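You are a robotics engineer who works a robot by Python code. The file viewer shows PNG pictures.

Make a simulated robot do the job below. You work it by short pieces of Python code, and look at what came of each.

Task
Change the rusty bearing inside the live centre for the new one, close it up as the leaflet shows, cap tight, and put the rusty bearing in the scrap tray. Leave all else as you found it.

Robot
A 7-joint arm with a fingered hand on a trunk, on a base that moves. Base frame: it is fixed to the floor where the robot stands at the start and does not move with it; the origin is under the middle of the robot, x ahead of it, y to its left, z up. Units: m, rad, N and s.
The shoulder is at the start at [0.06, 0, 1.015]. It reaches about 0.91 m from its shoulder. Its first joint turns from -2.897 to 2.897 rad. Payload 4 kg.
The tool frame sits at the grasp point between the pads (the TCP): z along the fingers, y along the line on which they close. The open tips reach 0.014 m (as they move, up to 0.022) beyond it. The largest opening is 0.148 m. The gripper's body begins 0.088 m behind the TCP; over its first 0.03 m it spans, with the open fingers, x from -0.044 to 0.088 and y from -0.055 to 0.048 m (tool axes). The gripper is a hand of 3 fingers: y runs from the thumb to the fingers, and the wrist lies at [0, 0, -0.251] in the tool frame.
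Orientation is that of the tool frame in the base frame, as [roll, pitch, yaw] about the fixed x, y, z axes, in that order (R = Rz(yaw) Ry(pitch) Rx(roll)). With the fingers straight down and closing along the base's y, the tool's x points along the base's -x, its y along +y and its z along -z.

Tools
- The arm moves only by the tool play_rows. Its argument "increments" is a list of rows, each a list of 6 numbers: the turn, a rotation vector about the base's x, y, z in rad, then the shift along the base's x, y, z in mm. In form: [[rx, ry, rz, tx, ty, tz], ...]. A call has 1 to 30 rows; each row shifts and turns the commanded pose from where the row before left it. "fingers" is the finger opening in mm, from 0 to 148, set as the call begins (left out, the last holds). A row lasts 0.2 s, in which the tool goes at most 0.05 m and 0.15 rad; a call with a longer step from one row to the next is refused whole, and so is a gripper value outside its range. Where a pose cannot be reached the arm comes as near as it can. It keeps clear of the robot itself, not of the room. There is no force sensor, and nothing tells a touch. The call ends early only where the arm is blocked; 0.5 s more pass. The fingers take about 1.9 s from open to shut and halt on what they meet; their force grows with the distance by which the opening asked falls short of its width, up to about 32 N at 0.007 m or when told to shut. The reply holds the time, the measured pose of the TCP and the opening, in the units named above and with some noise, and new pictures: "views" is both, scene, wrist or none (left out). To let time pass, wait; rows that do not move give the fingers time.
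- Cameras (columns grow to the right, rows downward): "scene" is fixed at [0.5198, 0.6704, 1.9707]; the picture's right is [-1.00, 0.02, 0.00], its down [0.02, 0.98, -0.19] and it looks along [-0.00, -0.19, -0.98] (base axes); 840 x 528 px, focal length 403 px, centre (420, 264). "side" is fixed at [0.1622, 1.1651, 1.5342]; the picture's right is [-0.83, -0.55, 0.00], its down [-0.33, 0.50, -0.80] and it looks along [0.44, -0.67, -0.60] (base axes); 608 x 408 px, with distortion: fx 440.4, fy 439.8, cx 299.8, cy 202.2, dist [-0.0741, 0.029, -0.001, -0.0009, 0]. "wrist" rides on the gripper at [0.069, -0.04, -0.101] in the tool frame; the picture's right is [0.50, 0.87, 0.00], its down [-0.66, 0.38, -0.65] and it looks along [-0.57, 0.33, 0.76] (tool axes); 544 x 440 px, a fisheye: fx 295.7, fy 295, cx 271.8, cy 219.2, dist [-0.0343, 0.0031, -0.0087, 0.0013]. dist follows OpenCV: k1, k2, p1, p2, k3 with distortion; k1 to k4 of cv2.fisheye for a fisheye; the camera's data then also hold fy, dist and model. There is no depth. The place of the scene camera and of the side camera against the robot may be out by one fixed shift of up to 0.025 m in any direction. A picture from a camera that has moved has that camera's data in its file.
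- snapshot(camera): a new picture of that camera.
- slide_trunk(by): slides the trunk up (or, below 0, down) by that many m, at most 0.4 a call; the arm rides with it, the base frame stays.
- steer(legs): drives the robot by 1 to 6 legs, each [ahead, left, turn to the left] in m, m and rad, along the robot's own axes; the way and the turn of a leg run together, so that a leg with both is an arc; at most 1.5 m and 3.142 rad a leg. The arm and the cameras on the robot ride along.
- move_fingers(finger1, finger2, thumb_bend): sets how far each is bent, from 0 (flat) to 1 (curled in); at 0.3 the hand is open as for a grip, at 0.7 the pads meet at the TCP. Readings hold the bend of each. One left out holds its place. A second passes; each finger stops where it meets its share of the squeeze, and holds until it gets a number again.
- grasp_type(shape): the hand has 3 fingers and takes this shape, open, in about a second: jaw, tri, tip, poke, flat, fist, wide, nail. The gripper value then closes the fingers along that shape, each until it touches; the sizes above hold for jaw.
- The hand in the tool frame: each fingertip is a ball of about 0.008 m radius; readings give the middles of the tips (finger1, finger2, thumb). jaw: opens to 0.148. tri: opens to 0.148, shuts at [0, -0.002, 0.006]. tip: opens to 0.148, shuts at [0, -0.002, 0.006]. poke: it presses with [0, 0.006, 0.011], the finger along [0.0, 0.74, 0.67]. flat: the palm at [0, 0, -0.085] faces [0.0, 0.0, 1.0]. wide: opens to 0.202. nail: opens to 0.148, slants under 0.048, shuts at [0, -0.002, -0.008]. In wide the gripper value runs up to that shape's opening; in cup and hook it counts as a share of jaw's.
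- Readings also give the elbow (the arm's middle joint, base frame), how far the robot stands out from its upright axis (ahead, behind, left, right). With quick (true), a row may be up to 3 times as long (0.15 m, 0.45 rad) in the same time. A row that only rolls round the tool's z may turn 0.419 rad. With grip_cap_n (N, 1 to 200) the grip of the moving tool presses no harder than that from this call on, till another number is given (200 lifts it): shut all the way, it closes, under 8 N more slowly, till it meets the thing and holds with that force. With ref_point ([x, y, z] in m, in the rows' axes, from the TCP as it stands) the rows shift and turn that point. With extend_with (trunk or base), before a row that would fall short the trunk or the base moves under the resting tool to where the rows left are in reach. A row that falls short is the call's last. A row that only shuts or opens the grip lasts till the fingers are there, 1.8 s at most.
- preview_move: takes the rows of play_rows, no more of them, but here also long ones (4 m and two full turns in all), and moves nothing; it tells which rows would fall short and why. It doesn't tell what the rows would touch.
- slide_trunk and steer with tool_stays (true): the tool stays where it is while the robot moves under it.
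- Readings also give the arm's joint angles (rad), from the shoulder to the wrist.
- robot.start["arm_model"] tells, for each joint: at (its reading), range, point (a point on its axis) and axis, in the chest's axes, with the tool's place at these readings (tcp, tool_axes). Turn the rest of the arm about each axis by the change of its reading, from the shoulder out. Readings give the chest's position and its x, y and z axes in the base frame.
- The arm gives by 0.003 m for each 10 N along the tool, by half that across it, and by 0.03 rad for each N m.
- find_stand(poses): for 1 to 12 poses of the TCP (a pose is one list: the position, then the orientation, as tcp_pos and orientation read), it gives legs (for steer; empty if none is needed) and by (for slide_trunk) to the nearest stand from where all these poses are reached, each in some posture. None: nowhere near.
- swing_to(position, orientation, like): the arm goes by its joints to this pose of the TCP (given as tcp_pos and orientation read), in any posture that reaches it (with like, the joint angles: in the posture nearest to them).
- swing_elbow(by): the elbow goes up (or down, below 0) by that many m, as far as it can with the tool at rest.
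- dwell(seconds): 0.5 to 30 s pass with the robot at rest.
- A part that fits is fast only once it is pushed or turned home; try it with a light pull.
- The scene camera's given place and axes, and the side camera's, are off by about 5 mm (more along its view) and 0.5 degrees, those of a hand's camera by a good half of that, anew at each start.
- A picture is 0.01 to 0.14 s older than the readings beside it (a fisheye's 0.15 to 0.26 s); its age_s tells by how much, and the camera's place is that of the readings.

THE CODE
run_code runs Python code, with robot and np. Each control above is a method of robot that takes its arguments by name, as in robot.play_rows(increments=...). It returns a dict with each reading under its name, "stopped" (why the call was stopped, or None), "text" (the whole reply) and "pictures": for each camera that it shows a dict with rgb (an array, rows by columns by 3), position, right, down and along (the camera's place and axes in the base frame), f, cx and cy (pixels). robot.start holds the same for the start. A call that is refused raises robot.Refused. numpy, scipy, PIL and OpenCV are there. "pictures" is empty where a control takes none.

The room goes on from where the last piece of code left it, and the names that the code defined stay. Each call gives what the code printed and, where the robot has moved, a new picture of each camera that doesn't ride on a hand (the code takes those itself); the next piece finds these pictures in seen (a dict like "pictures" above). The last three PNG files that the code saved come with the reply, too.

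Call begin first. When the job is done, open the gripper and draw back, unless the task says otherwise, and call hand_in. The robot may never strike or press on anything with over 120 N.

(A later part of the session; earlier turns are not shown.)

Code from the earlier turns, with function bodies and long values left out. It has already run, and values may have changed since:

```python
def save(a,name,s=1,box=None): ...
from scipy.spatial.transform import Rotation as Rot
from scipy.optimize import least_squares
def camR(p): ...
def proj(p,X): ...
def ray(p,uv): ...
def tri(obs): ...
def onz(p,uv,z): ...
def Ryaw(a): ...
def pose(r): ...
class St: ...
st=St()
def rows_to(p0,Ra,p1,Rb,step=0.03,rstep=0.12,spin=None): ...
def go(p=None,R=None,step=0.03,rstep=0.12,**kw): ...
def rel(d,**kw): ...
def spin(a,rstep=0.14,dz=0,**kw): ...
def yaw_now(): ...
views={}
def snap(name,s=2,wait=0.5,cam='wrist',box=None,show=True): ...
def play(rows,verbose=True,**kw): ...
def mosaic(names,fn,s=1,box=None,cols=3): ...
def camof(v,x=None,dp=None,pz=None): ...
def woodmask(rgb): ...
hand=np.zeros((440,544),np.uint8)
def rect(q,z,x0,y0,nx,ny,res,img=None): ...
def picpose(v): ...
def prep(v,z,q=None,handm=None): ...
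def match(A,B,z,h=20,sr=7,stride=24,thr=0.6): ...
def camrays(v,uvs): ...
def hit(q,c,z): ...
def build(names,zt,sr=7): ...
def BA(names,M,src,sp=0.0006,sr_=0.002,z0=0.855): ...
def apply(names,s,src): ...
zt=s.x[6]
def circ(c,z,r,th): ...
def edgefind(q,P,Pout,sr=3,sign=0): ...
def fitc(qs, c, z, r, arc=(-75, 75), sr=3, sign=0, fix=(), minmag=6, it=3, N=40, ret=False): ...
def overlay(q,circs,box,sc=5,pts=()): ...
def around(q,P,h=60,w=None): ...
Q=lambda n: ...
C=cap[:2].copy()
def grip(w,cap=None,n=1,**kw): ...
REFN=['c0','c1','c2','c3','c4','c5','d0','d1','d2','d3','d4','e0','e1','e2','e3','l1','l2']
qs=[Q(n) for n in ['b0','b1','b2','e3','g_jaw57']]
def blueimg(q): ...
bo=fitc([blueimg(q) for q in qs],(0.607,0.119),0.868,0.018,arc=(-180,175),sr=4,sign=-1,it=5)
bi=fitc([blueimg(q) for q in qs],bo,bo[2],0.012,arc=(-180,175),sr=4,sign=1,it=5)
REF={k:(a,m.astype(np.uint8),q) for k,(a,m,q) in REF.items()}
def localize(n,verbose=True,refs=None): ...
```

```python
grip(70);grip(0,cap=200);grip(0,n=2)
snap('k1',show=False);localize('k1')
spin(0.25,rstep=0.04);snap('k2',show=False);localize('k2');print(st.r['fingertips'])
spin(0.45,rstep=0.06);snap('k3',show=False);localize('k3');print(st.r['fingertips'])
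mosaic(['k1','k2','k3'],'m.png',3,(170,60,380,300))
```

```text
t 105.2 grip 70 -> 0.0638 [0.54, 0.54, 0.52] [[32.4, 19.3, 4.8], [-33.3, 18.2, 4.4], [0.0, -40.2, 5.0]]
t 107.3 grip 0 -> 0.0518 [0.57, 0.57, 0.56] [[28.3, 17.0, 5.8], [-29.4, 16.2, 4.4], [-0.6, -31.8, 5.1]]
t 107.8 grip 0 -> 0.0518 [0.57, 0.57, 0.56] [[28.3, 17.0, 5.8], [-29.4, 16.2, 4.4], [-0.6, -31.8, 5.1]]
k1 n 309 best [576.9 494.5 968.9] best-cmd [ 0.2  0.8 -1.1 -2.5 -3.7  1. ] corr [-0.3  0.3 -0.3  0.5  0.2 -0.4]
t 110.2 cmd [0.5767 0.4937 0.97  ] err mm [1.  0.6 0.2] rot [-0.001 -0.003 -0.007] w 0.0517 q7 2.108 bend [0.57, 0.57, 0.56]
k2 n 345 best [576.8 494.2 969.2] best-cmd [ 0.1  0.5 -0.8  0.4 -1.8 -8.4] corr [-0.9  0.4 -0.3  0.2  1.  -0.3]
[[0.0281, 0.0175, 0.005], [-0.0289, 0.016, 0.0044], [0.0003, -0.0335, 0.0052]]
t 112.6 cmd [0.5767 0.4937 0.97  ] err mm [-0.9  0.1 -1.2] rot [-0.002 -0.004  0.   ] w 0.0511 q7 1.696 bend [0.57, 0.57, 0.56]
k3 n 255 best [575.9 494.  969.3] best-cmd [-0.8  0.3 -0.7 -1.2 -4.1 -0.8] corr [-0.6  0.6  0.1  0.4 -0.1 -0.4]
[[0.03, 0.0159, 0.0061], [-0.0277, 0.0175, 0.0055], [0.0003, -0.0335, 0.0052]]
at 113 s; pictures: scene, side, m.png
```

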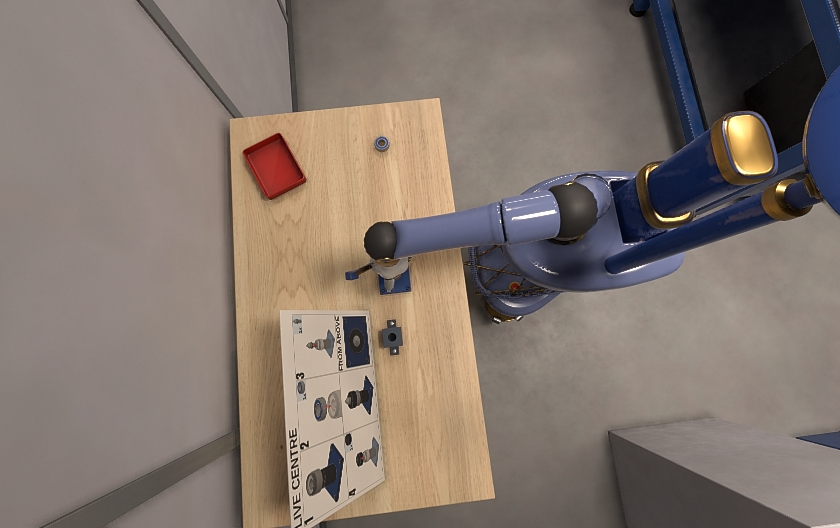

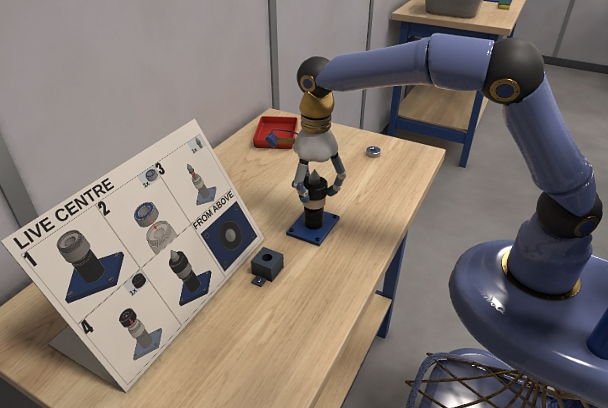

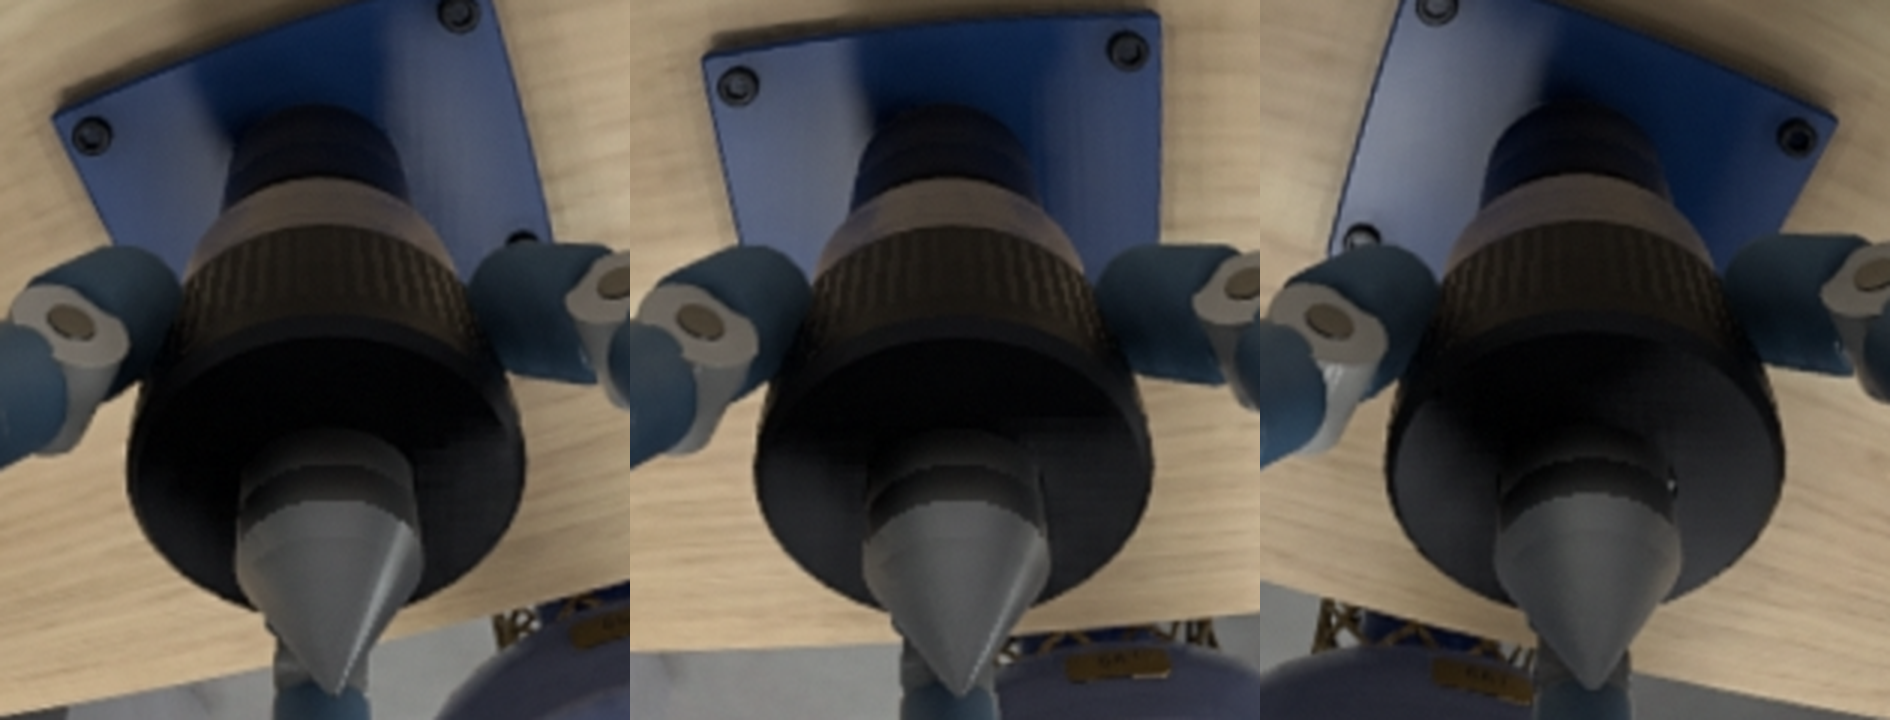

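```python
def capfit(n,z0=None):
    q=Q(n);b=views[n]['best'][0]
    a=fitc([q],C,(b[2]+0.0072) if z0 is None else z0,0.0285,arc=[(35,80),(-80,-35)],sr=3,sign=1,fix='r',N=25)
    c=fitc([q],C,a[2]-0.0257,0.0285,arc=(135,225),sr=3,sign=1,fix='xyr',minmag=2)
    return a,c
for n in ['k0','k1','k2','k3']: capfit(n)
for i in range(4):
    spin(1.1,rstep=0.12,dz=0.0006);n='k%d'%(4+i);snap(n,show=False);localize(n);capfit(n)
mosaic(['k4','k5','k6','k7'],'m.png',2,(170,60,380,300),cols=4)
print(st.r['text'])
```

```text
circle [576.34 493.74 976.85  28.5 ] n 50 mad 0.07
circle [576.68 493.72 951.05  28.5 ] n 40 mad 0.12
circle [576.62 493.7  977.04  28.5 ] n 50 mad 0.1
circle [576.68 493.72 950.81  28.5 ] n 40 mad 0.1
circle [576.18 493.73 976.97  28.5 ] n 50 mad 0.1
circle [576.68 493.72 951.12  28.5 ] n 40 mad 0.16
circle [576.33 493.48 976.93  28.5 ] n 50 mad 0.1
circle [576.68 493.72 950.87  28.5 ] n 40 mad 0.1
t 115.5 cmd [0.5767 0.4937 0.9706] err mm [-0.7 -0.2 -1.5] rot [ 0.005 -0.002 -0.001] w 0.0511 q7 0.672 bend [0.57, 0.57, 0.56]
k4 n 355 best [576.3 493.2 969.5] best-cmd [-0.4 -0.6 -1.1  5.3 -1.7 -2.9] corr [-0.3 -0.5  0.3  0.5  0.7 -1. ]
circle [576.86 493.42 977.29  28.5 ] n 50 mad 0.1
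circle [576.68 493.72 951.3   28.5 ] n 40 mad 0.22
t 118.3 cmd [0.5767 0.4937 0.9712] err mm [ 0.1  0.2 -0.6] rot [ 0.001  0.005 -0.002] w 0.0509 q7 -0.337 bend [0.57, 0.57, 0.56]
k5 n 321 best [576.6 494.  970.3] best-cmd [-0.   0.3 -0.9  1.6  3.5 -4.8] corr [0.2 0.3 0.2 0.4 0.4 1.4]
circle [577.04 494.23 977.5   28.5 ] n 50 mad 0.1
circle [576.68 493.72 950.98  28.5 ] n 40 mad 0.45
t 121.2 cmd [0.5767 0.4937 0.9718] err mm [ 0.1  0.3 -0.8] rot [-0.003  0.006 -0.004] w 0.0511 q7 -1.354 bend [0.57, 0.57, 0.56]
k6 n 425 best [577.2 493.9 970.3] best-cmd [ 0.5  0.2 -1.5 -3.3  3.1 -5.4] corr [-0.2  0.2 -0.5 -0.7  0.4  0. ]
circle [577.05 494.23 977.44  28.5 ] n 50 mad 0.12
circle [576.68 493.72 952.06  28.5 ] n 40 mad 0.14
t 124.0 cmd [0.5767 0.4937 0.9724] err mm [-0.5 -0.3 -1.9] rot [-0.006  0.003  0.001] w 0.0511 q7 -2.391 bend [0.57, 0.57, 0.56]
k7 n 431 best [576.9 494.2 970.8] best-cmd [ 0.2  0.5 -1.6 -5.4  2.  -1.1] corr [-0.1  0.5 -0.2 -0.1 -0.3  0.4]
circle [576.54 493.75 978.06  28.5 ] n 50 mad 0.17
circle [576.68 493.72 952.19  28.5 ] n 40 mad 0.11
t: 124.5
tcp_pos: [0.5762, 0.4934, 0.9705]
orientation: [3.141, -0.007, -1.942]
width: 0.0511
shape: jaw
bend: [0.57, 0.57, 0.56]
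fingertips: [[0.0296, 0.0166, 0.006], [-0.0289, 0.016, 0.0056], [0.0004, -0.0331, 0.0057]]
joint angles: [-0.098, 0.473, 0.178, 1.452, -0.089, 1.225, -2.389]
elbow: [0.2801, 0.3806, 1.2987]
trunk travel left (down, up): [-0.45, 0.14]
robot x, y, heading: [0.0389, 0.3297, 0.098]
stands out: [0.618, 0.317, 0.339, 0.3]
chest position: [0.0422, 0.3329, 1.0146]
chest axes: [[0.9957, 0.0925, -0.001], [-0.0925, 0.9957, -0.0005], [0.001, 0.0006, 1.0]]
at 124 s; pictures: scene, side, m.png
```

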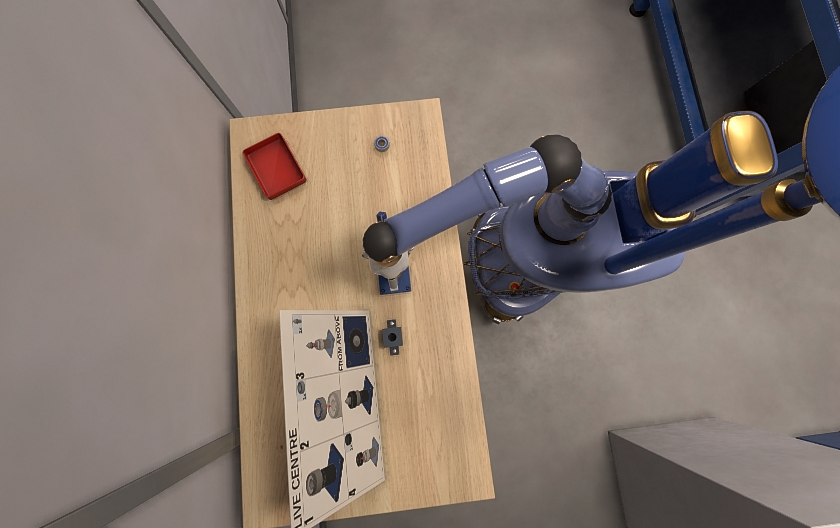

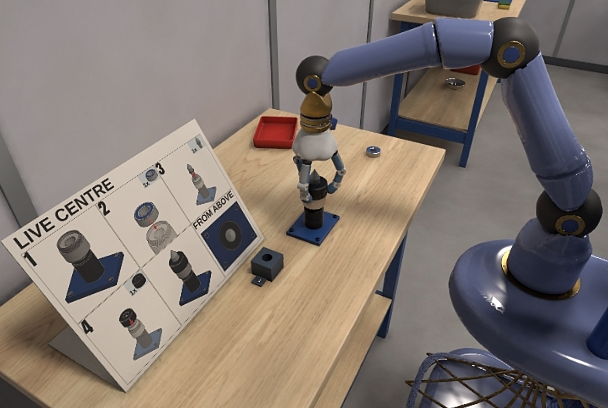

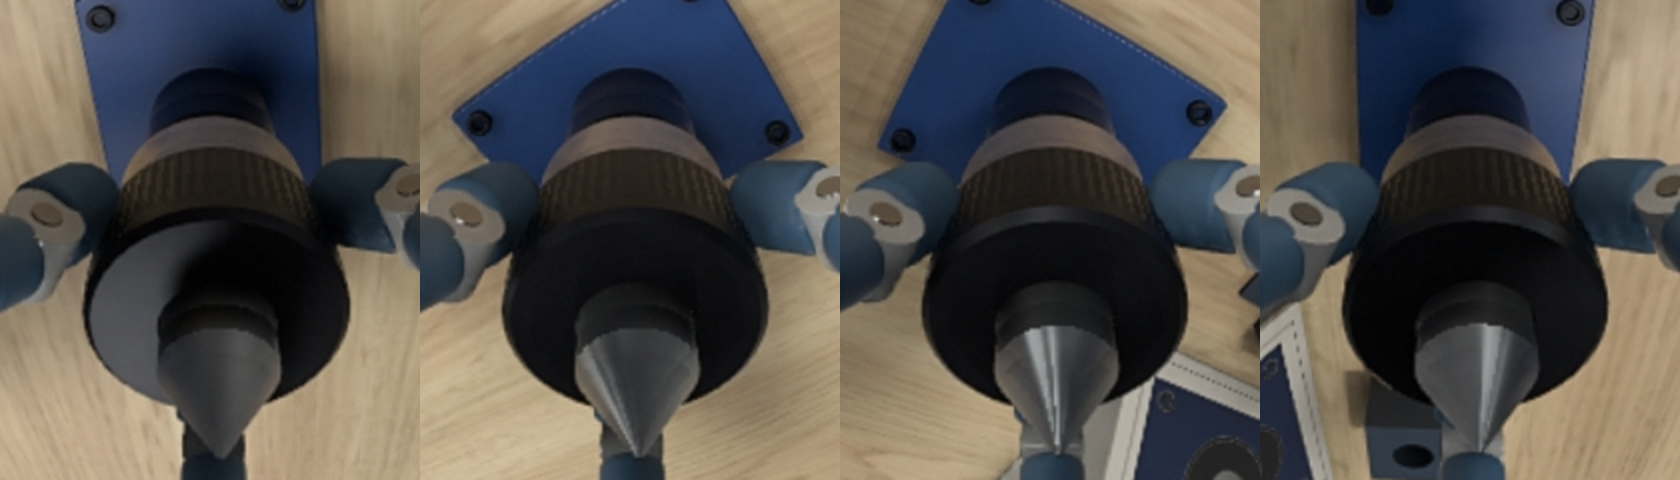

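```python
rel([0,0,-0.001])
grip(80)
spin(-5.1,rstep=0.3)
grip(68);grip(0);grip(0,n=1)
snap('k8',show=False);localize('k8');capfit('k8')
for i in range(4):
    spin(1.275,rstep=0.12,dz=0.0007);n='k%d'%(9+i);snap(n,show=False);localize(n);capfit(n)
mosaic(['k9','k10','k11','k12'],'m.png',2,(170,60,380,300),cols=4)
```

```text
t 124.8 cmd [0.5767 0.4937 0.9714] err mm [-0.5 -0.4 -1. ] rot [-0.006  0.003 -0.   ] w 0.0511 q7 -2.389 bend [0.57, 0.57, 0.56]
t 126.8 grip 80 -> 0.0801 [0.49, 0.48, 0.48] [[40.4, 23.8, 5.6], [-41.8, 24.0, 5.9], [-0.5, -48.1, 6.2]]
t 130.7 cmd [0.5767 0.4937 0.9714] err mm [-1.2  0.8  3.2] rot [ 0.004 -0.004 -0.004] w 0.0802 q7 2.332 bend [0.48, 0.48, 0.48]
t 131.9 grip 68 -> 0.0666 [0.52, 0.52, 0.52] [[36.1, 20.7, 5.9], [-35.6, 20.2, 6.3], [0.6, -42.3, 5.9]]
t 133.6 grip 0 -> 0.0518 [0.57, 0.57, 0.56] [[28.9, 17.0, 4.7], [-28.6, 16.9, 5.1], [-0.6, -31.2, 5.4]]
t 133.9 grip 0 -> 0.0518 [0.57, 0.57, 0.56] [[28.9, 17.0, 4.7], [-28.6, 16.9, 5.1], [-0.6, -31.2, 5.4]]
k8 n 320 best [576.6 494.9 973.3] best-cmd [-0.1  1.2  1.9  3.5 -4.   0.8] corr [ 0.   0.3  0.1 -0.   0.5  0.1]
circle [576.5  493.79 978.27  28.5 ] n 50 mad 0.07
circle [576.68 493.72 952.27  28.5 ] n 40 mad 0.12
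t 137.0 cmd [0.5767 0.4937 0.9721] err mm [0.6 0.6 1.7] rot [ 0.003 -0.    -0.003] w 0.0518 q7 1.164 bend [0.57, 0.57, 0.56]
k9 n 436 best [575.8 494.  973.4] best-cmd [-0.9  0.2  1.3  2.8 -1.3 -2.9] corr [-0.7 -0.5 -0.2  0.1 -0.8 -1.1]
circle [576.86 493.58 978.54  28.5 ] n 50 mad 0.05
circle [576.68 493.72 952.5   28.5 ] n 40 mad 0.18
t 140.1 cmd [0.5767 0.4937 0.9728] err mm [-0.9  0.3  1.5] rot [-0.001  0.004 -0.002] w 0.0518 q7 -0.009 bend [0.57, 0.57, 0.56]
k10 n 217 best [576.1 493.  974. ] best-cmd [-0.6 -0.7  1.2 -0.3  4.3 -2.3] corr [ 0.7 -0.5  0.   0.4 -0.   1.8]
circle [576.98 493.71 978.5   28.5 ] n 50 mad 0.14
circle [576.68 493.72 952.56  28.5 ] n 40 mad 0.21
t 143.1 cmd [0.5767 0.4937 0.9735] err mm [ 0.7 -0.9  0.6] rot [-0.002  0.003  0.002] w 0.052 q7 -1.204 bend [0.57, 0.57, 0.56]
k11 n 450 best [577.4 492.8 974.2] best-cmd [ 0.7 -0.9  0.7 -3.9  1.4 -2. ] corr [-0.4 -0.  -0.2 -0.2  0.4 -1. ]
circle [576.67 494.03 978.78  28.5 ] n 50 mad 0.15
circle [576.68 493.72 952.96  28.5 ] n 40 mad 0.21
t 146.2 cmd [0.5767 0.4937 0.9742] err mm [ 1.1 -0.5  0.4] rot [-0.002 -0.001 -0.001] w 0.0517 q7 -2.386 bend [0.57, 0.57, 0.56]
k12 n 434 best [577.7 493.6 974.9] best-cmd [ 1.  -0.1  0.7 -2.7 -0.7 -3.9] corr [ 0.1  0.2 -0.3 -0.9 -0.6 -1. ]
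circle [576.52 493.69 979.3   28.5 ] n 50 mad 0.13
circle [576.68 493.72 953.41  28.5 ] n 40 mad 0.13
at 147 s; pictures: scene, side, m.png
```

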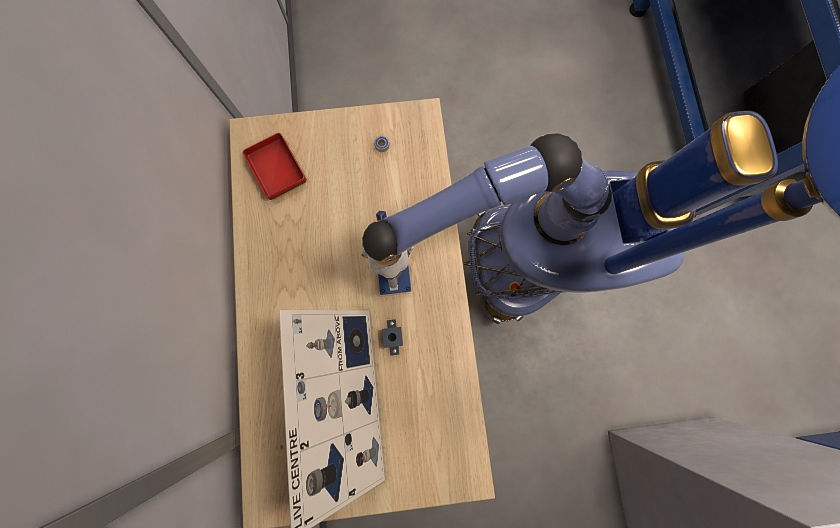

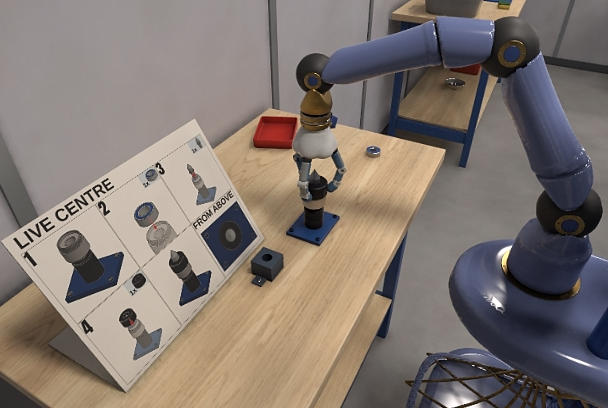

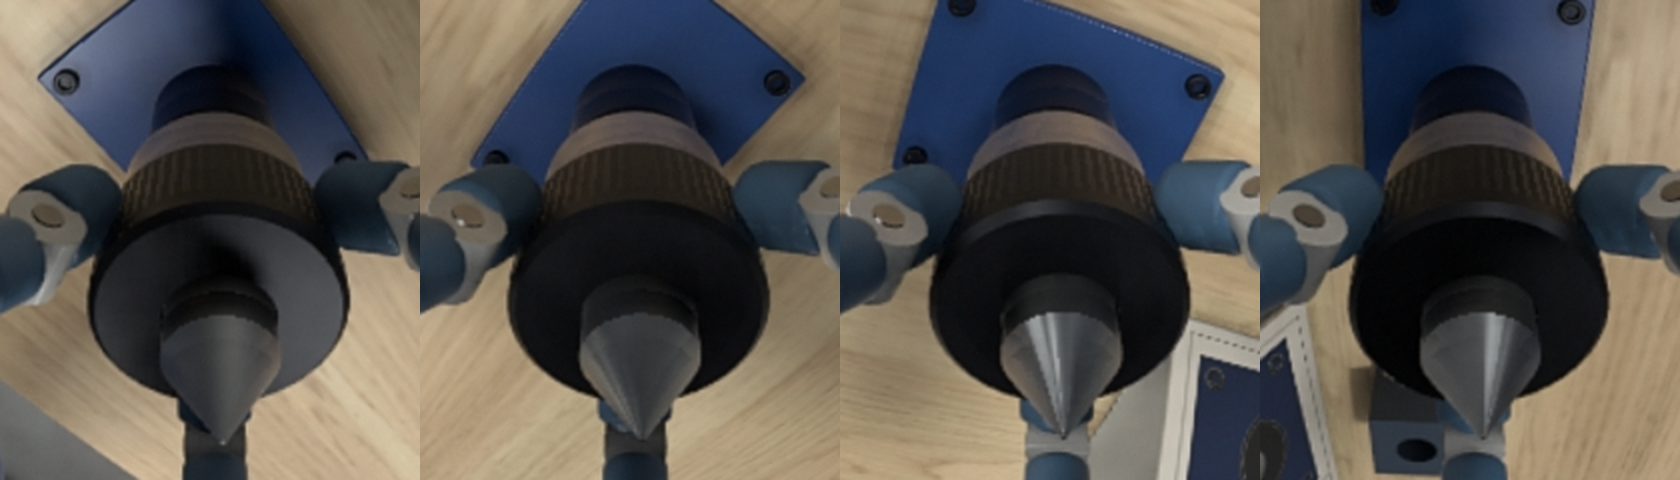

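```python
rel([0,0,0.0025],step=0.001);snap('k13',show=False);localize('k13');capfit('k13');print(st.r['text'])
```

```text
t 147.3 cmd [0.5767 0.4937 0.9767] err mm [ 0.3 -0.2 -2. ] rot [-0.002  0.001 -0.003] w 0.0517 q7 -2.384 bend [0.57, 0.57, 0.56]
k13 n 383 best [577.8 493.5 975.1] best-cmd [ 1.1 -0.2 -1.6 -2.8  0.1 -4.8] corr [ 0.7 -0.  -0.3 -1.1 -1.2 -1.5]
circle [576.54 493.32 979.46  28.5 ] n 50 mad 0.13
circle [576.68 493.72 953.08  28.5 ] n 40 mad 0.11
t: 147.8
tcp_pos: [0.577, 0.4935, 0.9747]
orientation: [3.141, -0.002, -1.945]
width: 0.0517
shape: jaw
bend: [0.57, 0.57, 0.56]
fingertips: [[0.0281, 0.0184, 0.0051], [-0.0295, 0.0168, 0.0047], [-0.0006, -0.0312, 0.0054]]
joint angles: [-0.086, 0.471, 0.192, 1.443, -0.094, 1.236, -2.384]
elbow: [0.2803, 0.3783, 1.2989]
trunk travel left (down, up): [-0.45, 0.14]
robot x, y, heading: [0.0389, 0.3297, 0.098]
stands out: [0.619, 0.317, 0.339, 0.3]
chest position: [0.0408, 0.3336, 1.0147]
chest axes: [[0.9957, 0.0925, -0.0012], [-0.0925, 0.9957, -0.0005], [0.0012, 0.0006, 1.0]]
at 148 s; pictures: scene, side
```

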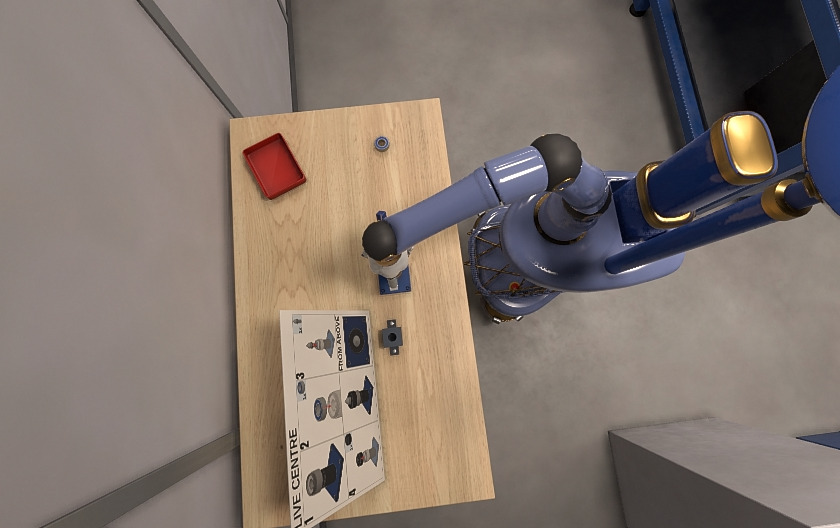

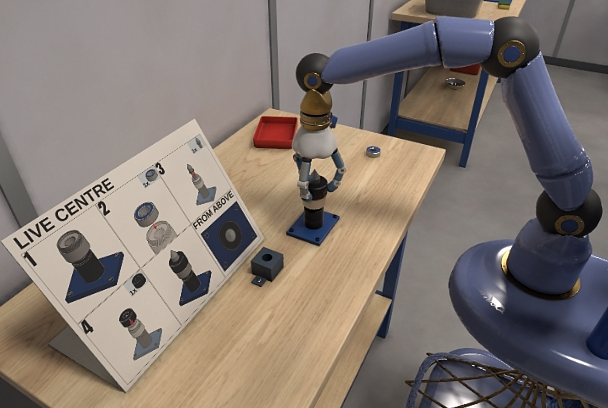

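```python
cnt=[0]
def look(show=False,name=None,verbose=True):
    cnt[0]+=1;n=name or 'v%d'%cnt[0];snap(n,show=show);localize(n,verbose);return n
def settle(p,tol=0.0004,it=3):
    # hand free: make the located TCP equal p
    p=np.array(p,float)
    for i in range(it):
        n=look();b=views[n]['best'][0];st.p=b.copy()
        if np.linalg.norm(b-p)<tol or i==it-1: break
        go(p,verbose=False)
    return n
rel([0,0,-0.004])
grip(80)
spin(-5.1,rstep=0.2)
settle([C[0],C[1],0.9725],tol=0.0007)
grip(68);grip(0)
capfit(look())
for i in range(4):
    spin(1.275,rstep=0.12,dz=0.0006);n=look();capfit(n)
mosaic([n],'m.png',3,(170,60,380,300),cols=1)
```

```text
t 148.2 cmd [0.5767 0.4937 0.9727] err mm [ 0.2 -0.1  1.7] rot [-0.002 -0.001 -0.006] w 0.0516 q7 -2.382 bend [0.57, 0.57, 0.56]
t 150.4 grip 80 -> 0.0806 [0.49, 0.48, 0.48] [[40.4, 24.3, 5.9], [-41.4, 24.2, 6.0], [0.4, -49.6, 6.0]]
t 156.0 cmd [0.5767 0.4937 0.9727] err mm [0.  0.9 3.9] rot [ 0.003 -0.003 -0.006] w 0.0806 q7 2.339 bend [0.49, 0.48, 0.48]
v1 n 291 best [576.6 494.3 976.8] best-cmd [-0.1  0.5  4.1  4.4 -4.7 -4.1] corr [-0.2 -0.  -0.2 -0.4 -0.3 -1.3]
v2 n 300 best [576.6 493.3 972.4] best-cmd [-0.  -0.4 -0.1  3.9 -4.4 -3. ] corr [ 0.2  0.5 -0.6  0.3 -0.4  0.9]
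t 158.5 grip 68 -> 0.0685 [0.52, 0.52, 0.51] [[35.5, 21.1, 5.9], [-36.1, 20.6, 6.4], [-0.5, -41.9, 5.1]]
t 160.4 grip 0 -> 0.0525 [0.57, 0.57, 0.55] [[27.9, 15.3, 4.9], [-28.5, 17.3, 4.3], [-0.1, -33.1, 4.6]]
v3 n 314 best [577.  493.7 971.7] best-cmd [ 0.4  0.3 -0.7  4.1 -3.  -3.8] corr [ 0.2 -0.2 -0.5  0.2 -0.3  0. ]
circle [576.4  493.76 979.24  28.5 ] n 50 mad 0.08
circle [576.68 493.72 953.03  28.5 ] n 40 mad 0.12
t 163.6 cmd [0.5766 0.4933 0.973 ] err mm [-0.1  1.6 -1. ] rot [ 0.003 -0.    -0.002] w 0.0525 q7 1.162 bend [0.57, 0.57, 0.55]
v4 n 457 best [576.6 493.6 971.9] best-cmd [-0.   0.3 -1.   4.  -0.2 -2.2] corr [-0.6 -0.7 -0.4  0.5 -0.1 -1.4]
circle [576.71 493.33 979.59  28.5 ] n 50 mad 0.08
circle [576.68 493.72 953.69  28.5 ] n 40 mad 0.19
t 166.8 cmd [0.5766 0.4933 0.9736] err mm [-0.3  1.9 -1.1] rot [-0.001  0.003 -0.001] w 0.0525 q7 -0.007 bend [0.57, 0.57, 0.55]
v5 n 217 best [576.6 493.8 972.6] best-cmd [-0.   0.5 -1.   0.2  3.8 -0.3] corr [-0.  -0.2  0.2  0.3  0.3  0.7]
circle [577.05 493.74 979.77  28.5 ] n 50 mad 0.12
circle [576.68 493.72 953.68  28.5 ] n 40 mad 0.2
t 169.8 cmd [0.5766 0.4933 0.9742] err mm [-0.7  2.  -1.6] rot [-0.002  0.003  0.   ] w 0.0526 q7 -1.203 bend [0.57, 0.57, 0.56]
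v6 n 419 best [576.7 493.7 972.7] best-cmd [ 0.1  0.4 -1.4 -3.3  3.4 -0.3] corr [ 0.7 -0.7 -0.4 -0.7 -0.3 -0.8]
circle [577.04 494.21 979.82  28.5 ] n 50 mad 0.14
circle [576.68 493.72 954.41  28.5 ] n 40 mad 0.17
t 172.8 cmd [0.5766 0.4933 0.9748] err mm [-0.5  1.6 -1.7] rot [-0.004  0.002 -0.006] w 0.0526 q7 -2.379 bend [0.57, 0.57, 0.56]
v7 n 432 best [576.8 493.6 973.3] best-cmd [ 0.2  0.3 -1.4 -4.3  0.2 -7.9] corr [ 0.4 -0.4  0.  -0.2 -1.5 -0.8]
circle [576.52 493.7  980.45  28.5 ] n 50 mad 0.17
circle [576.68 493.72 954.51  28.5 ] n 40 mad 0.11
at 173 s; pictures: scene, side, m.png
```

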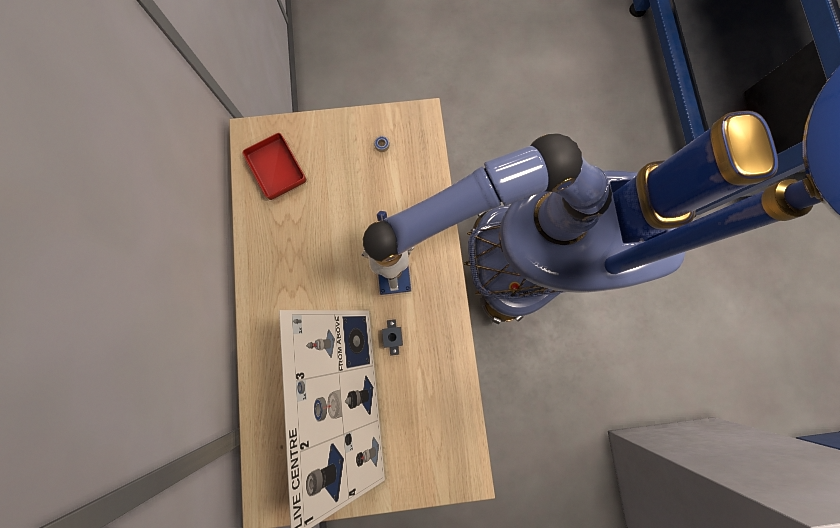

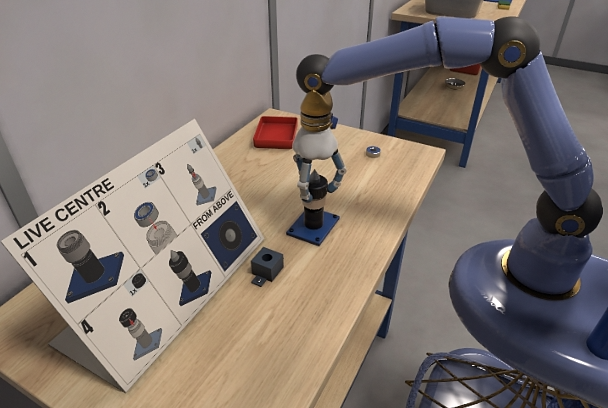

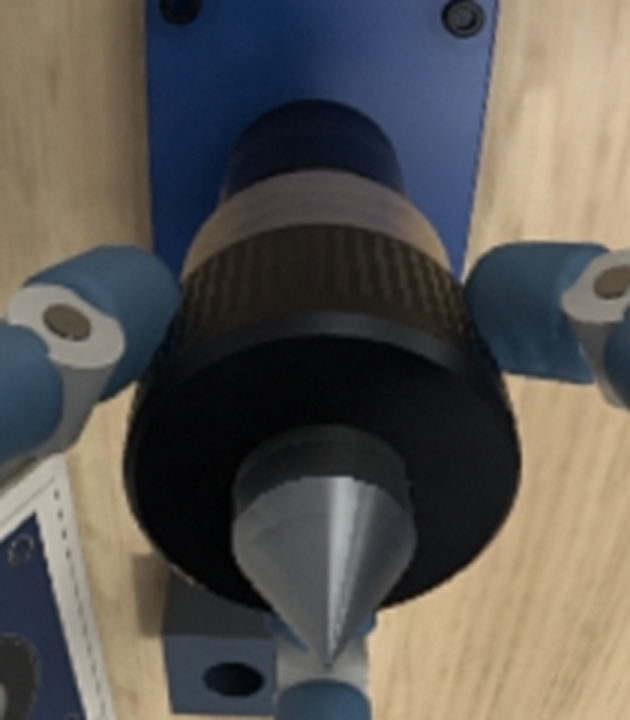

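```python
rel([0,0,-0.0012])
grip(80)
spin(-5.1,rstep=0.2)
settle([C[0],C[1],0.9735],tol=0.0007)
grip(68);grip(0)
a0=capfit(look())[0];turned=0
for i in range(4):
    spin(1.275,rstep=0.12,dz=0.0008);turned+=1.275;n=look();a=capfit(n)[0]
    print('extra rise',(a[2]-a0[2])*1000-turned*1.5/6.283)
mosaic([n],'m.png',3,(170,60,380,300),cols=1)
```

```text
t 173.7 cmd [0.5766 0.4933 0.9736] err mm [-0.7  1.6 -0.7] rot [-0.003  0.001 -0.006] w 0.0527 q7 -2.381 bend [0.57, 0.57, 0.55]
t 175.8 grip 80 -> 0.0797 [0.48, 0.48, 0.48] [[40.8, 24.2, 6.7], [-41.3, 24.4, 5.2], [-0.2, -48.1, 4.7]]
t 181.4 cmd [0.5766 0.4933 0.9736] err mm [-1.  -0.6  1.3] rot [ 0.003 -0.006 -0.01 ] w 0.0801 q7 2.332 bend [0.48, 0.48, 0.48]
v8 n 287 best [576.5 493.6 975.8] best-cmd [-0.1  0.3  2.3  2.2 -6.1 -6.7] corr [-0.   0.3  0.4 -0.1  0.1 -1.2]
v9 n 270 best [576.7 494.  973.2] best-cmd [ 0.   0.3 -0.3  2.1 -6.1 -5.2] corr [-0.3 -0.4  0.8 -0.2  0.3  0.6]
t 183.9 grip 68 -> 0.0666 [0.52, 0.52, 0.52] [[35.8, 21.3, 6.1], [-37.2, 20.6, 6.8], [-0.2, -42.5, 5.7]]
t 185.9 grip 0 -> 0.051 [0.57, 0.57, 0.56] [[27.9, 17.1, 4.9], [-29.3, 16.8, 6.3], [-0.1, -31.9, 5.0]]
v10 n 257 best [577.  494.3 972.1] best-cmd [ 0.3  0.3 -1.1  2.7 -4.5 -4.1] corr [-0.6  0.5  0.1  0.2  0.3  0.5]
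circle [576.56 493.73 980.7   28.5 ] n 50 mad 0.07
circle [576.68 493.72 954.43  28.5 ] n 40 mad 0.11
t 189.2 cmd [0.5767 0.494  0.974 ] err mm [ 0.7  0.3 -1.5] rot [ 0.002  0.004 -0.007] w 0.051 q7 1.175 bend [0.57, 0.57, 0.56]
v11 n 475 best [576.4 493.9 972.3] best-cmd [-0.3 -0.1 -1.7  2.7  2.1 -6.5] corr [-0.4  0.   0.   0.5 -1.5 -1.8]
circle [576.75 493.25 980.84  28.5 ] n 50 mad 0.09
circle [576.68 493.72 954.96  28.5 ] n 40 mad 0.25
extra rise -0.16281437003942445
t 192.2 cmd [0.5767 0.494  0.9748] err mm [-0.5  0.2 -2.3] rot [ 0.001  0.005 -0.009] w 0.051 q7 -0.007 bend [0.57, 0.57, 0.56]
v12 n 215 best [576.3 493.4 972.9] best-cmd [-0.4 -0.6 -1.9  0.2  6.3 -7.6] corr [0.3 0.  0.2 0.1 0.2 0.2]
circle [577.09 493.66 980.9   28.5 ] n 50 mad 0.13
circle [576.68 493.72 954.99  28.5 ] n 40 mad 0.17
extra rise -0.4034881014257037
t 195.4 cmd [0.5767 0.494  0.9756] err mm [-0.1 -0.3 -2.8] rot [-0.003  0.006 -0.007] w 0.0512 q7 -1.192 bend [0.57, 0.57, 0.56]
v13 n 501 best [577.1 493.1 973.1] best-cmd [ 0.4 -0.9 -2.5 -3.   5.2 -5.9] corr [ 0.1 -0.3 -0.2 -0.3  0.1  0.3]
circle [576.87 494.19 981.23  28.5 ] n 50 mad 0.15
circle [576.68 493.72 955.73  28.5 ] n 40 mad 0.24
extra rise -0.3822633253544798
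t 198.4 cmd [0.5767 0.494  0.9764] err mm [ 0.9 -0.1 -2.3] rot [-0.003 -0.    -0.006] w 0.051 q7 -2.389 bend [0.57, 0.56, 0.56]
v14 n 416 best [577.3 493.4 973.7] best-cmd [ 0.6 -0.6 -2.7 -3.   0.5 -6. ] corr [-0.4 -0.2 -0.4 -0.1 -0.1  0.9]
circle [576.42 494.11 981.42  28.5 ] n 50 mad 0.22
circle [576.68 493.72 955.88  28.5 ] n 40 mad 0.14
extra rise -0.5009746061260714
at 199 s; pictures: scene, side, m.png
```

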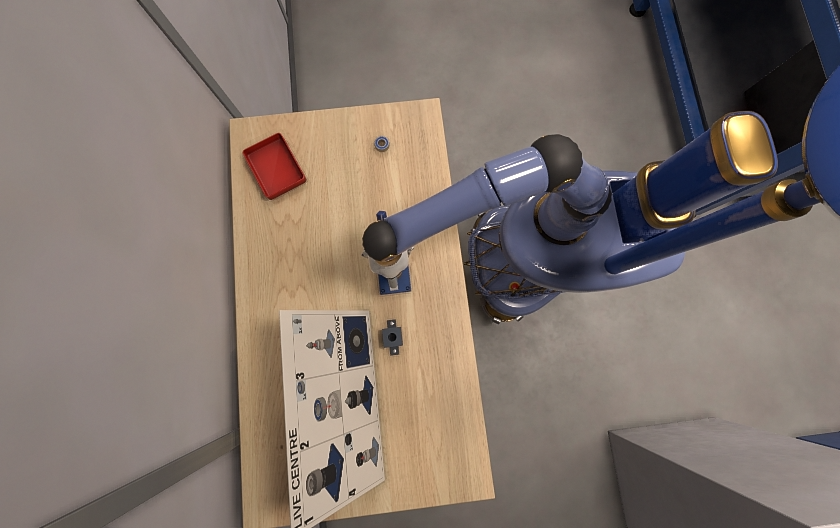

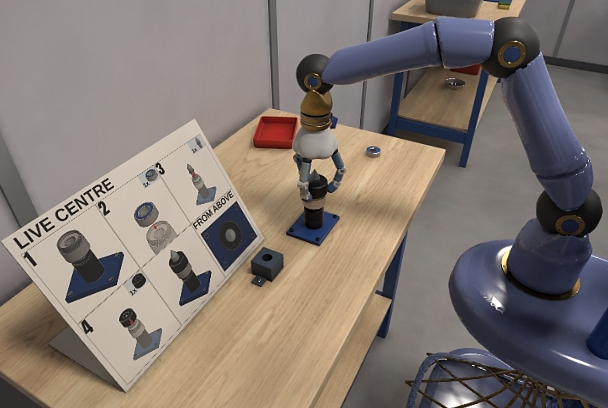

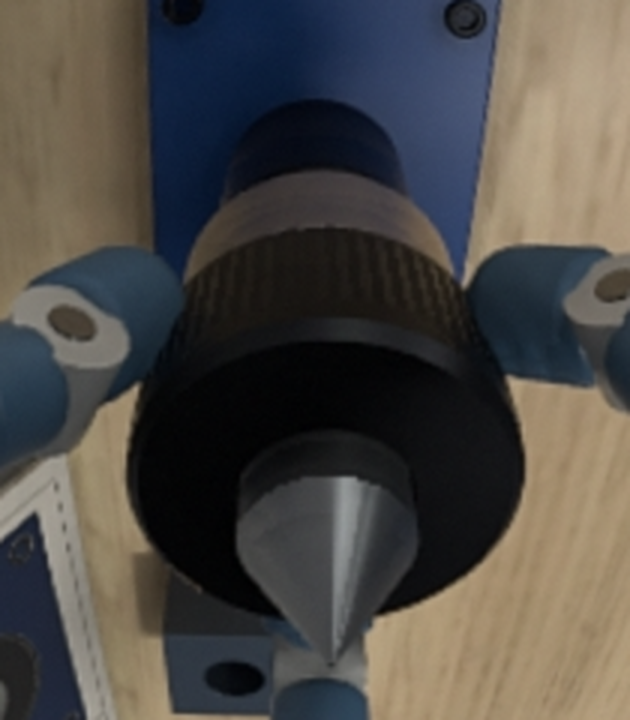

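```python
def settle(p,R=None,tol=0.0004,rtol=0.0025,it=3):
    p=np.array(p,float);R=Ryaw(yaw_now()) if R is None else R
    for i in range(it):
        n=look();b,Rb=views[n]['best'];st.p=b.copy();st.R=Rb.copy()
        if (np.linalg.norm(b-p)<tol and np.linalg.norm(Rot.from_matrix(Rb@R.T).as_rotvec())<rtol) or i==it-1: break
        go(p,R,verbose=False)
    return n
total=20.4
def unscrew(z):
    global total
    rel([0,0,-0.0024])
    grip(80)
    spin(-5.1,rstep=0.2)
    settle([C[0],C[1],z],Ryaw(-3.9),tol=0.0007)
    grip(68);grip(0)
    a0=capfit(look())[0];turned=0
    for i in range(4):
        spin(1.275,rstep=0.12,dz=0.0007);turned+=1.275;total+=1.275;n=look();a=capfit(n)[0]
        ex=(a[2]-a0[2])*1000-turned*1.5/6.283;print('total',total,'extra rise',ex)
        if ex>0.7: return True
    return False
print(unscrew(0.9745))
mosaic(['v%d'%cnt[0]],'m.png',3,(170,60,380,300),cols=1)
```

```text
t 199.3 cmd [0.5767 0.494  0.974 ] err mm [ 1.  -0.  -0.1] rot [-0.004 -0.001 -0.006] w 0.051 q7 -2.389 bend [0.57, 0.57, 0.56]
t 201.5 grip 80 -> 0.0799 [0.48, 0.48, 0.48] [[41.6, 24.4, 5.7], [-41.8, 23.7, 6.0], [0.2, -48.0, 6.0]]
t 207.3 cmd [0.5767 0.494  0.974 ] err mm [-0.1 -0.6  0.9] rot [ 0.001 -0.003 -0.007] w 0.08 q7 2.337 bend [0.48, 0.48, 0.48]
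v15 n 307 best [577.  493.9 974.5] best-cmd [ 0.3 -0.1  0.5  1.7 -2.6 -7.5] corr [-0.7  0.8 -0.1  0.7  0.4 -1. ]
v16 n 322 best [576.  493.4 975.1] best-cmd [-0.7 -0.3  0.6  1.9 -2.8  1.9] corr [0.1 0.4 0.1 0.7 0.5 0.5]
v17 n 274 best [576.9 493.4 974.8] best-cmd [ 0.2 -0.3  0.3 -5.5  6.1  1.3] corr [-0.3  0.5  0.5 -0.2  0.2 -0.1]
t 210.9 grip 68 -> 0.068 [0.52, 0.52, 0.51] [[36.0, 20.1, 6.4], [-36.1, 20.4, 5.6], [0.2, -42.0, 5.8]]
t 212.4 grip 0 -> 0.0518 [0.57, 0.57, 0.56] [[28.0, 17.4, 4.1], [-29.8, 16.7, 5.0], [-0.3, -33.1, 5.0]]
v18 n 334 best [577.2 493.6 974.1] best-cmd [ 0.3  0.2 -0.7  0.5  1.5 -0.9] corr [ 0.   0.6 -0.2  0.   0.  -0.8]
circle [576.3  493.7  981.72  28.5 ] n 50 mad 0.1
circle [576.68 493.72 955.52  28.5 ] n 40 mad 0.21
t 215.5 cmd [0.5769 0.4934 0.9755] err mm [ 0.6  1.6 -1.8] rot [ 0.007  0.003 -0.003] w 0.0523 q7 1.169 bend [0.57, 0.57, 0.56]
v19 n 430 best [577.1 493.9 974.2] best-cmd [ 0.2  0.5 -1.3  5.4  1.2 -3.9] corr [-0.7 -0.7  0.3  1.2 -0.9 -1.2]
circle [576.62 493.32 982.05  28.5 ] n 50 mad 0.06
circle [576.68 493.72 955.89  28.5 ] n 40 mad 0.33
total 21.674999999999997 extra rise 0.020914844178518077
t 218.5 cmd [0.5769 0.4934 0.9762] err mm [ 0.3  1.8 -2.1] rot [-0.004  0.001 -0.003] w 0.0523 q7 0.0 bend [0.57, 0.57, 0.56]
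v20 n 179 best [577.  494.2 974.7] best-cmd [ 0.1  0.8 -1.5 -2.8  2.  -1.5] corr [-0.4 -0.1  0.7  0.5  0.2 -0.3]
circle [577.16 493.98 982.1   28.5 ] n 50 mad 0.17
circle [576.68 493.72 955.13  28.5 ] n 40 mad 0.44
total 22.949999999999996 extra rise -0.23109948857107998
t 221.5 cmd [0.5769 0.4934 0.9769] err mm [-1.3  0.8 -1.5] rot [-0.     0.005 -0.004] w 0.052 q7 -1.206 bend [0.57, 0.57, 0.56]
v21 n 506 best [576.8 493.8 975.1] best-cmd [-0.1  0.4 -1.8 -1.   3.5 -3.9] corr [ 0.9  0.   0.1 -0.3 -0.1  0.1]
circle [577.11 494.25 982.25  28.5 ] n 50 mad 0.17
circle [576.68 493.72 956.15  28.5 ] n 40 mad 0.4
total 24.224999999999994 extra rise -0.3888481800841874
t 224.5 cmd [0.5769 0.4934 0.9776] err mm [0.8 1.  1.1] rot [-0.002 -0.002 -0.006] w 0.052 q7 -2.386 bend [0.57, 0.57, 0.56]
v22 n 434 best [577.9 493.6 978.5] best-cmd [ 1.   0.2  0.9 -2.6 -3.3 -3.9] corr [ 0.2 -0.2 -0.3 -0.9 -0.7  0.7]
circle [577.76 493.46 986.23  28.5 ] n 50 mad 0.12
circle [576.68 493.72 956.48  28.5 ] n 40 mad 0.51
total 25.499999999999993 extra rise 3.2889767277802893
True
at 225 s; pictures: scene, side, m.png
```

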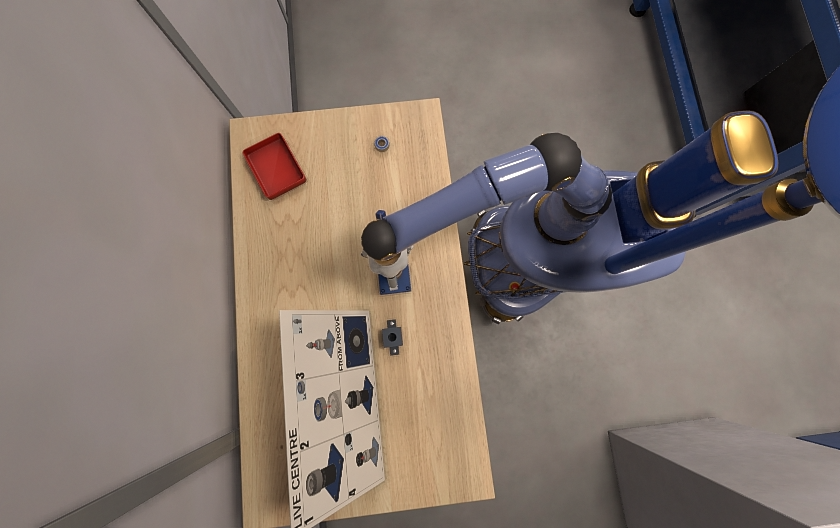

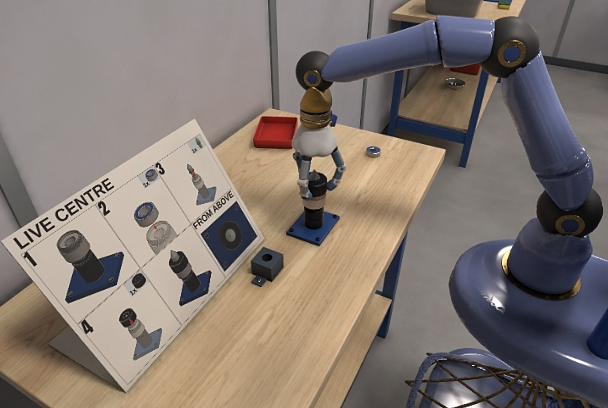

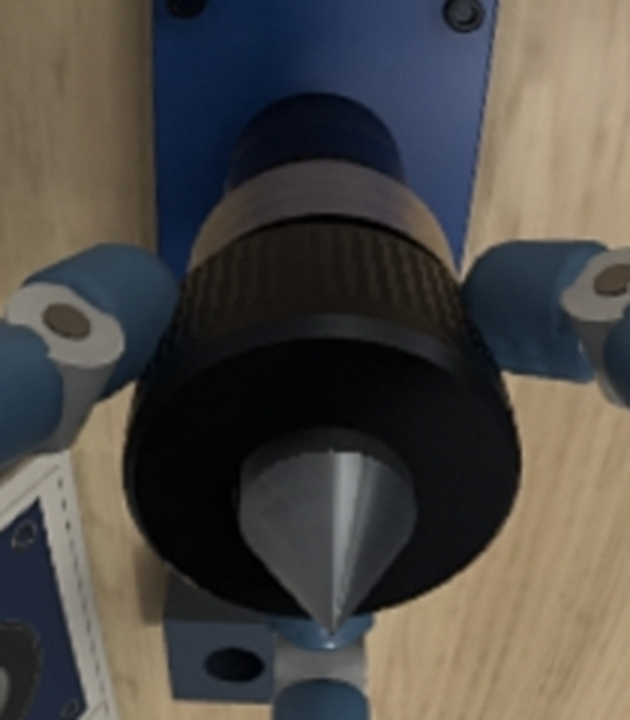

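```python
rel([-0.0008,0.0002,0.004],step=0.002);n1=look();capfit(n1)
rel([0,0,0.008],step=0.002);n2=look();capfit(n2)
rel([0,0,0.012],step=0.003);n3=look()
mosaic([n1,n2,n3],'m.png',3,(170,60,380,300),cols=3)
```

```text
t 225.8 cmd [0.5761 0.4936 0.9816] err mm [ 0.  -0.9 -0.7] rot [-0.002 -0.002 -0.006] w 0.052 q7 -2.386 bend [0.57, 0.57, 0.56]
v23 n 397 best [577.  493.9 981.4] best-cmd [ 1.   0.3 -0.2 -2.8 -3.3 -4.4] corr [ 0.9  0.5  0.4 -0.6 -1.7  0.8]
circle [576.94 493.92 989.05  28.5 ] n 50 mad 0.15
circle [576.68 493.72 963.35  28.5 ] n 38 mad 0.3
t 227.4 cmd [0.5761 0.4936 0.9896] err mm [1.1 1.2 1. ] rot [-0.002 -0.002 -0.006] w 0.052 q7 -2.386 bend [0.57, 0.57, 0.56]
v24 n 488 best [576.8 494.4 990.7] best-cmd [ 0.8  0.8  1.1 -2.8 -3.6 -4. ] corr [-0.2  0.7  0.5  0.  -1.   0.5]
circle [576.74 494.36 998.36  28.5 ] n 50 mad 0.15
circle [576.68 493.72 972.18  28.5 ] n 40 mad 0.74
t 229.1 cmd [0.5761 0.4936 1.0016] err mm [1.3 0.3 1.6] rot [-0.002 -0.002 -0.006] w 0.052 q7 -2.388 bend [0.57, 0.57, 0.56]
v25 n 535 best [ 576.7  493.9 1003. ] best-cmd [ 0.6  0.4  1.4 -2.9 -3.3 -4. ] corr [-0.4  0.2  0.4 -0.8 -1.6  1.4]
at 230 s; pictures: scene, side, m.png
```

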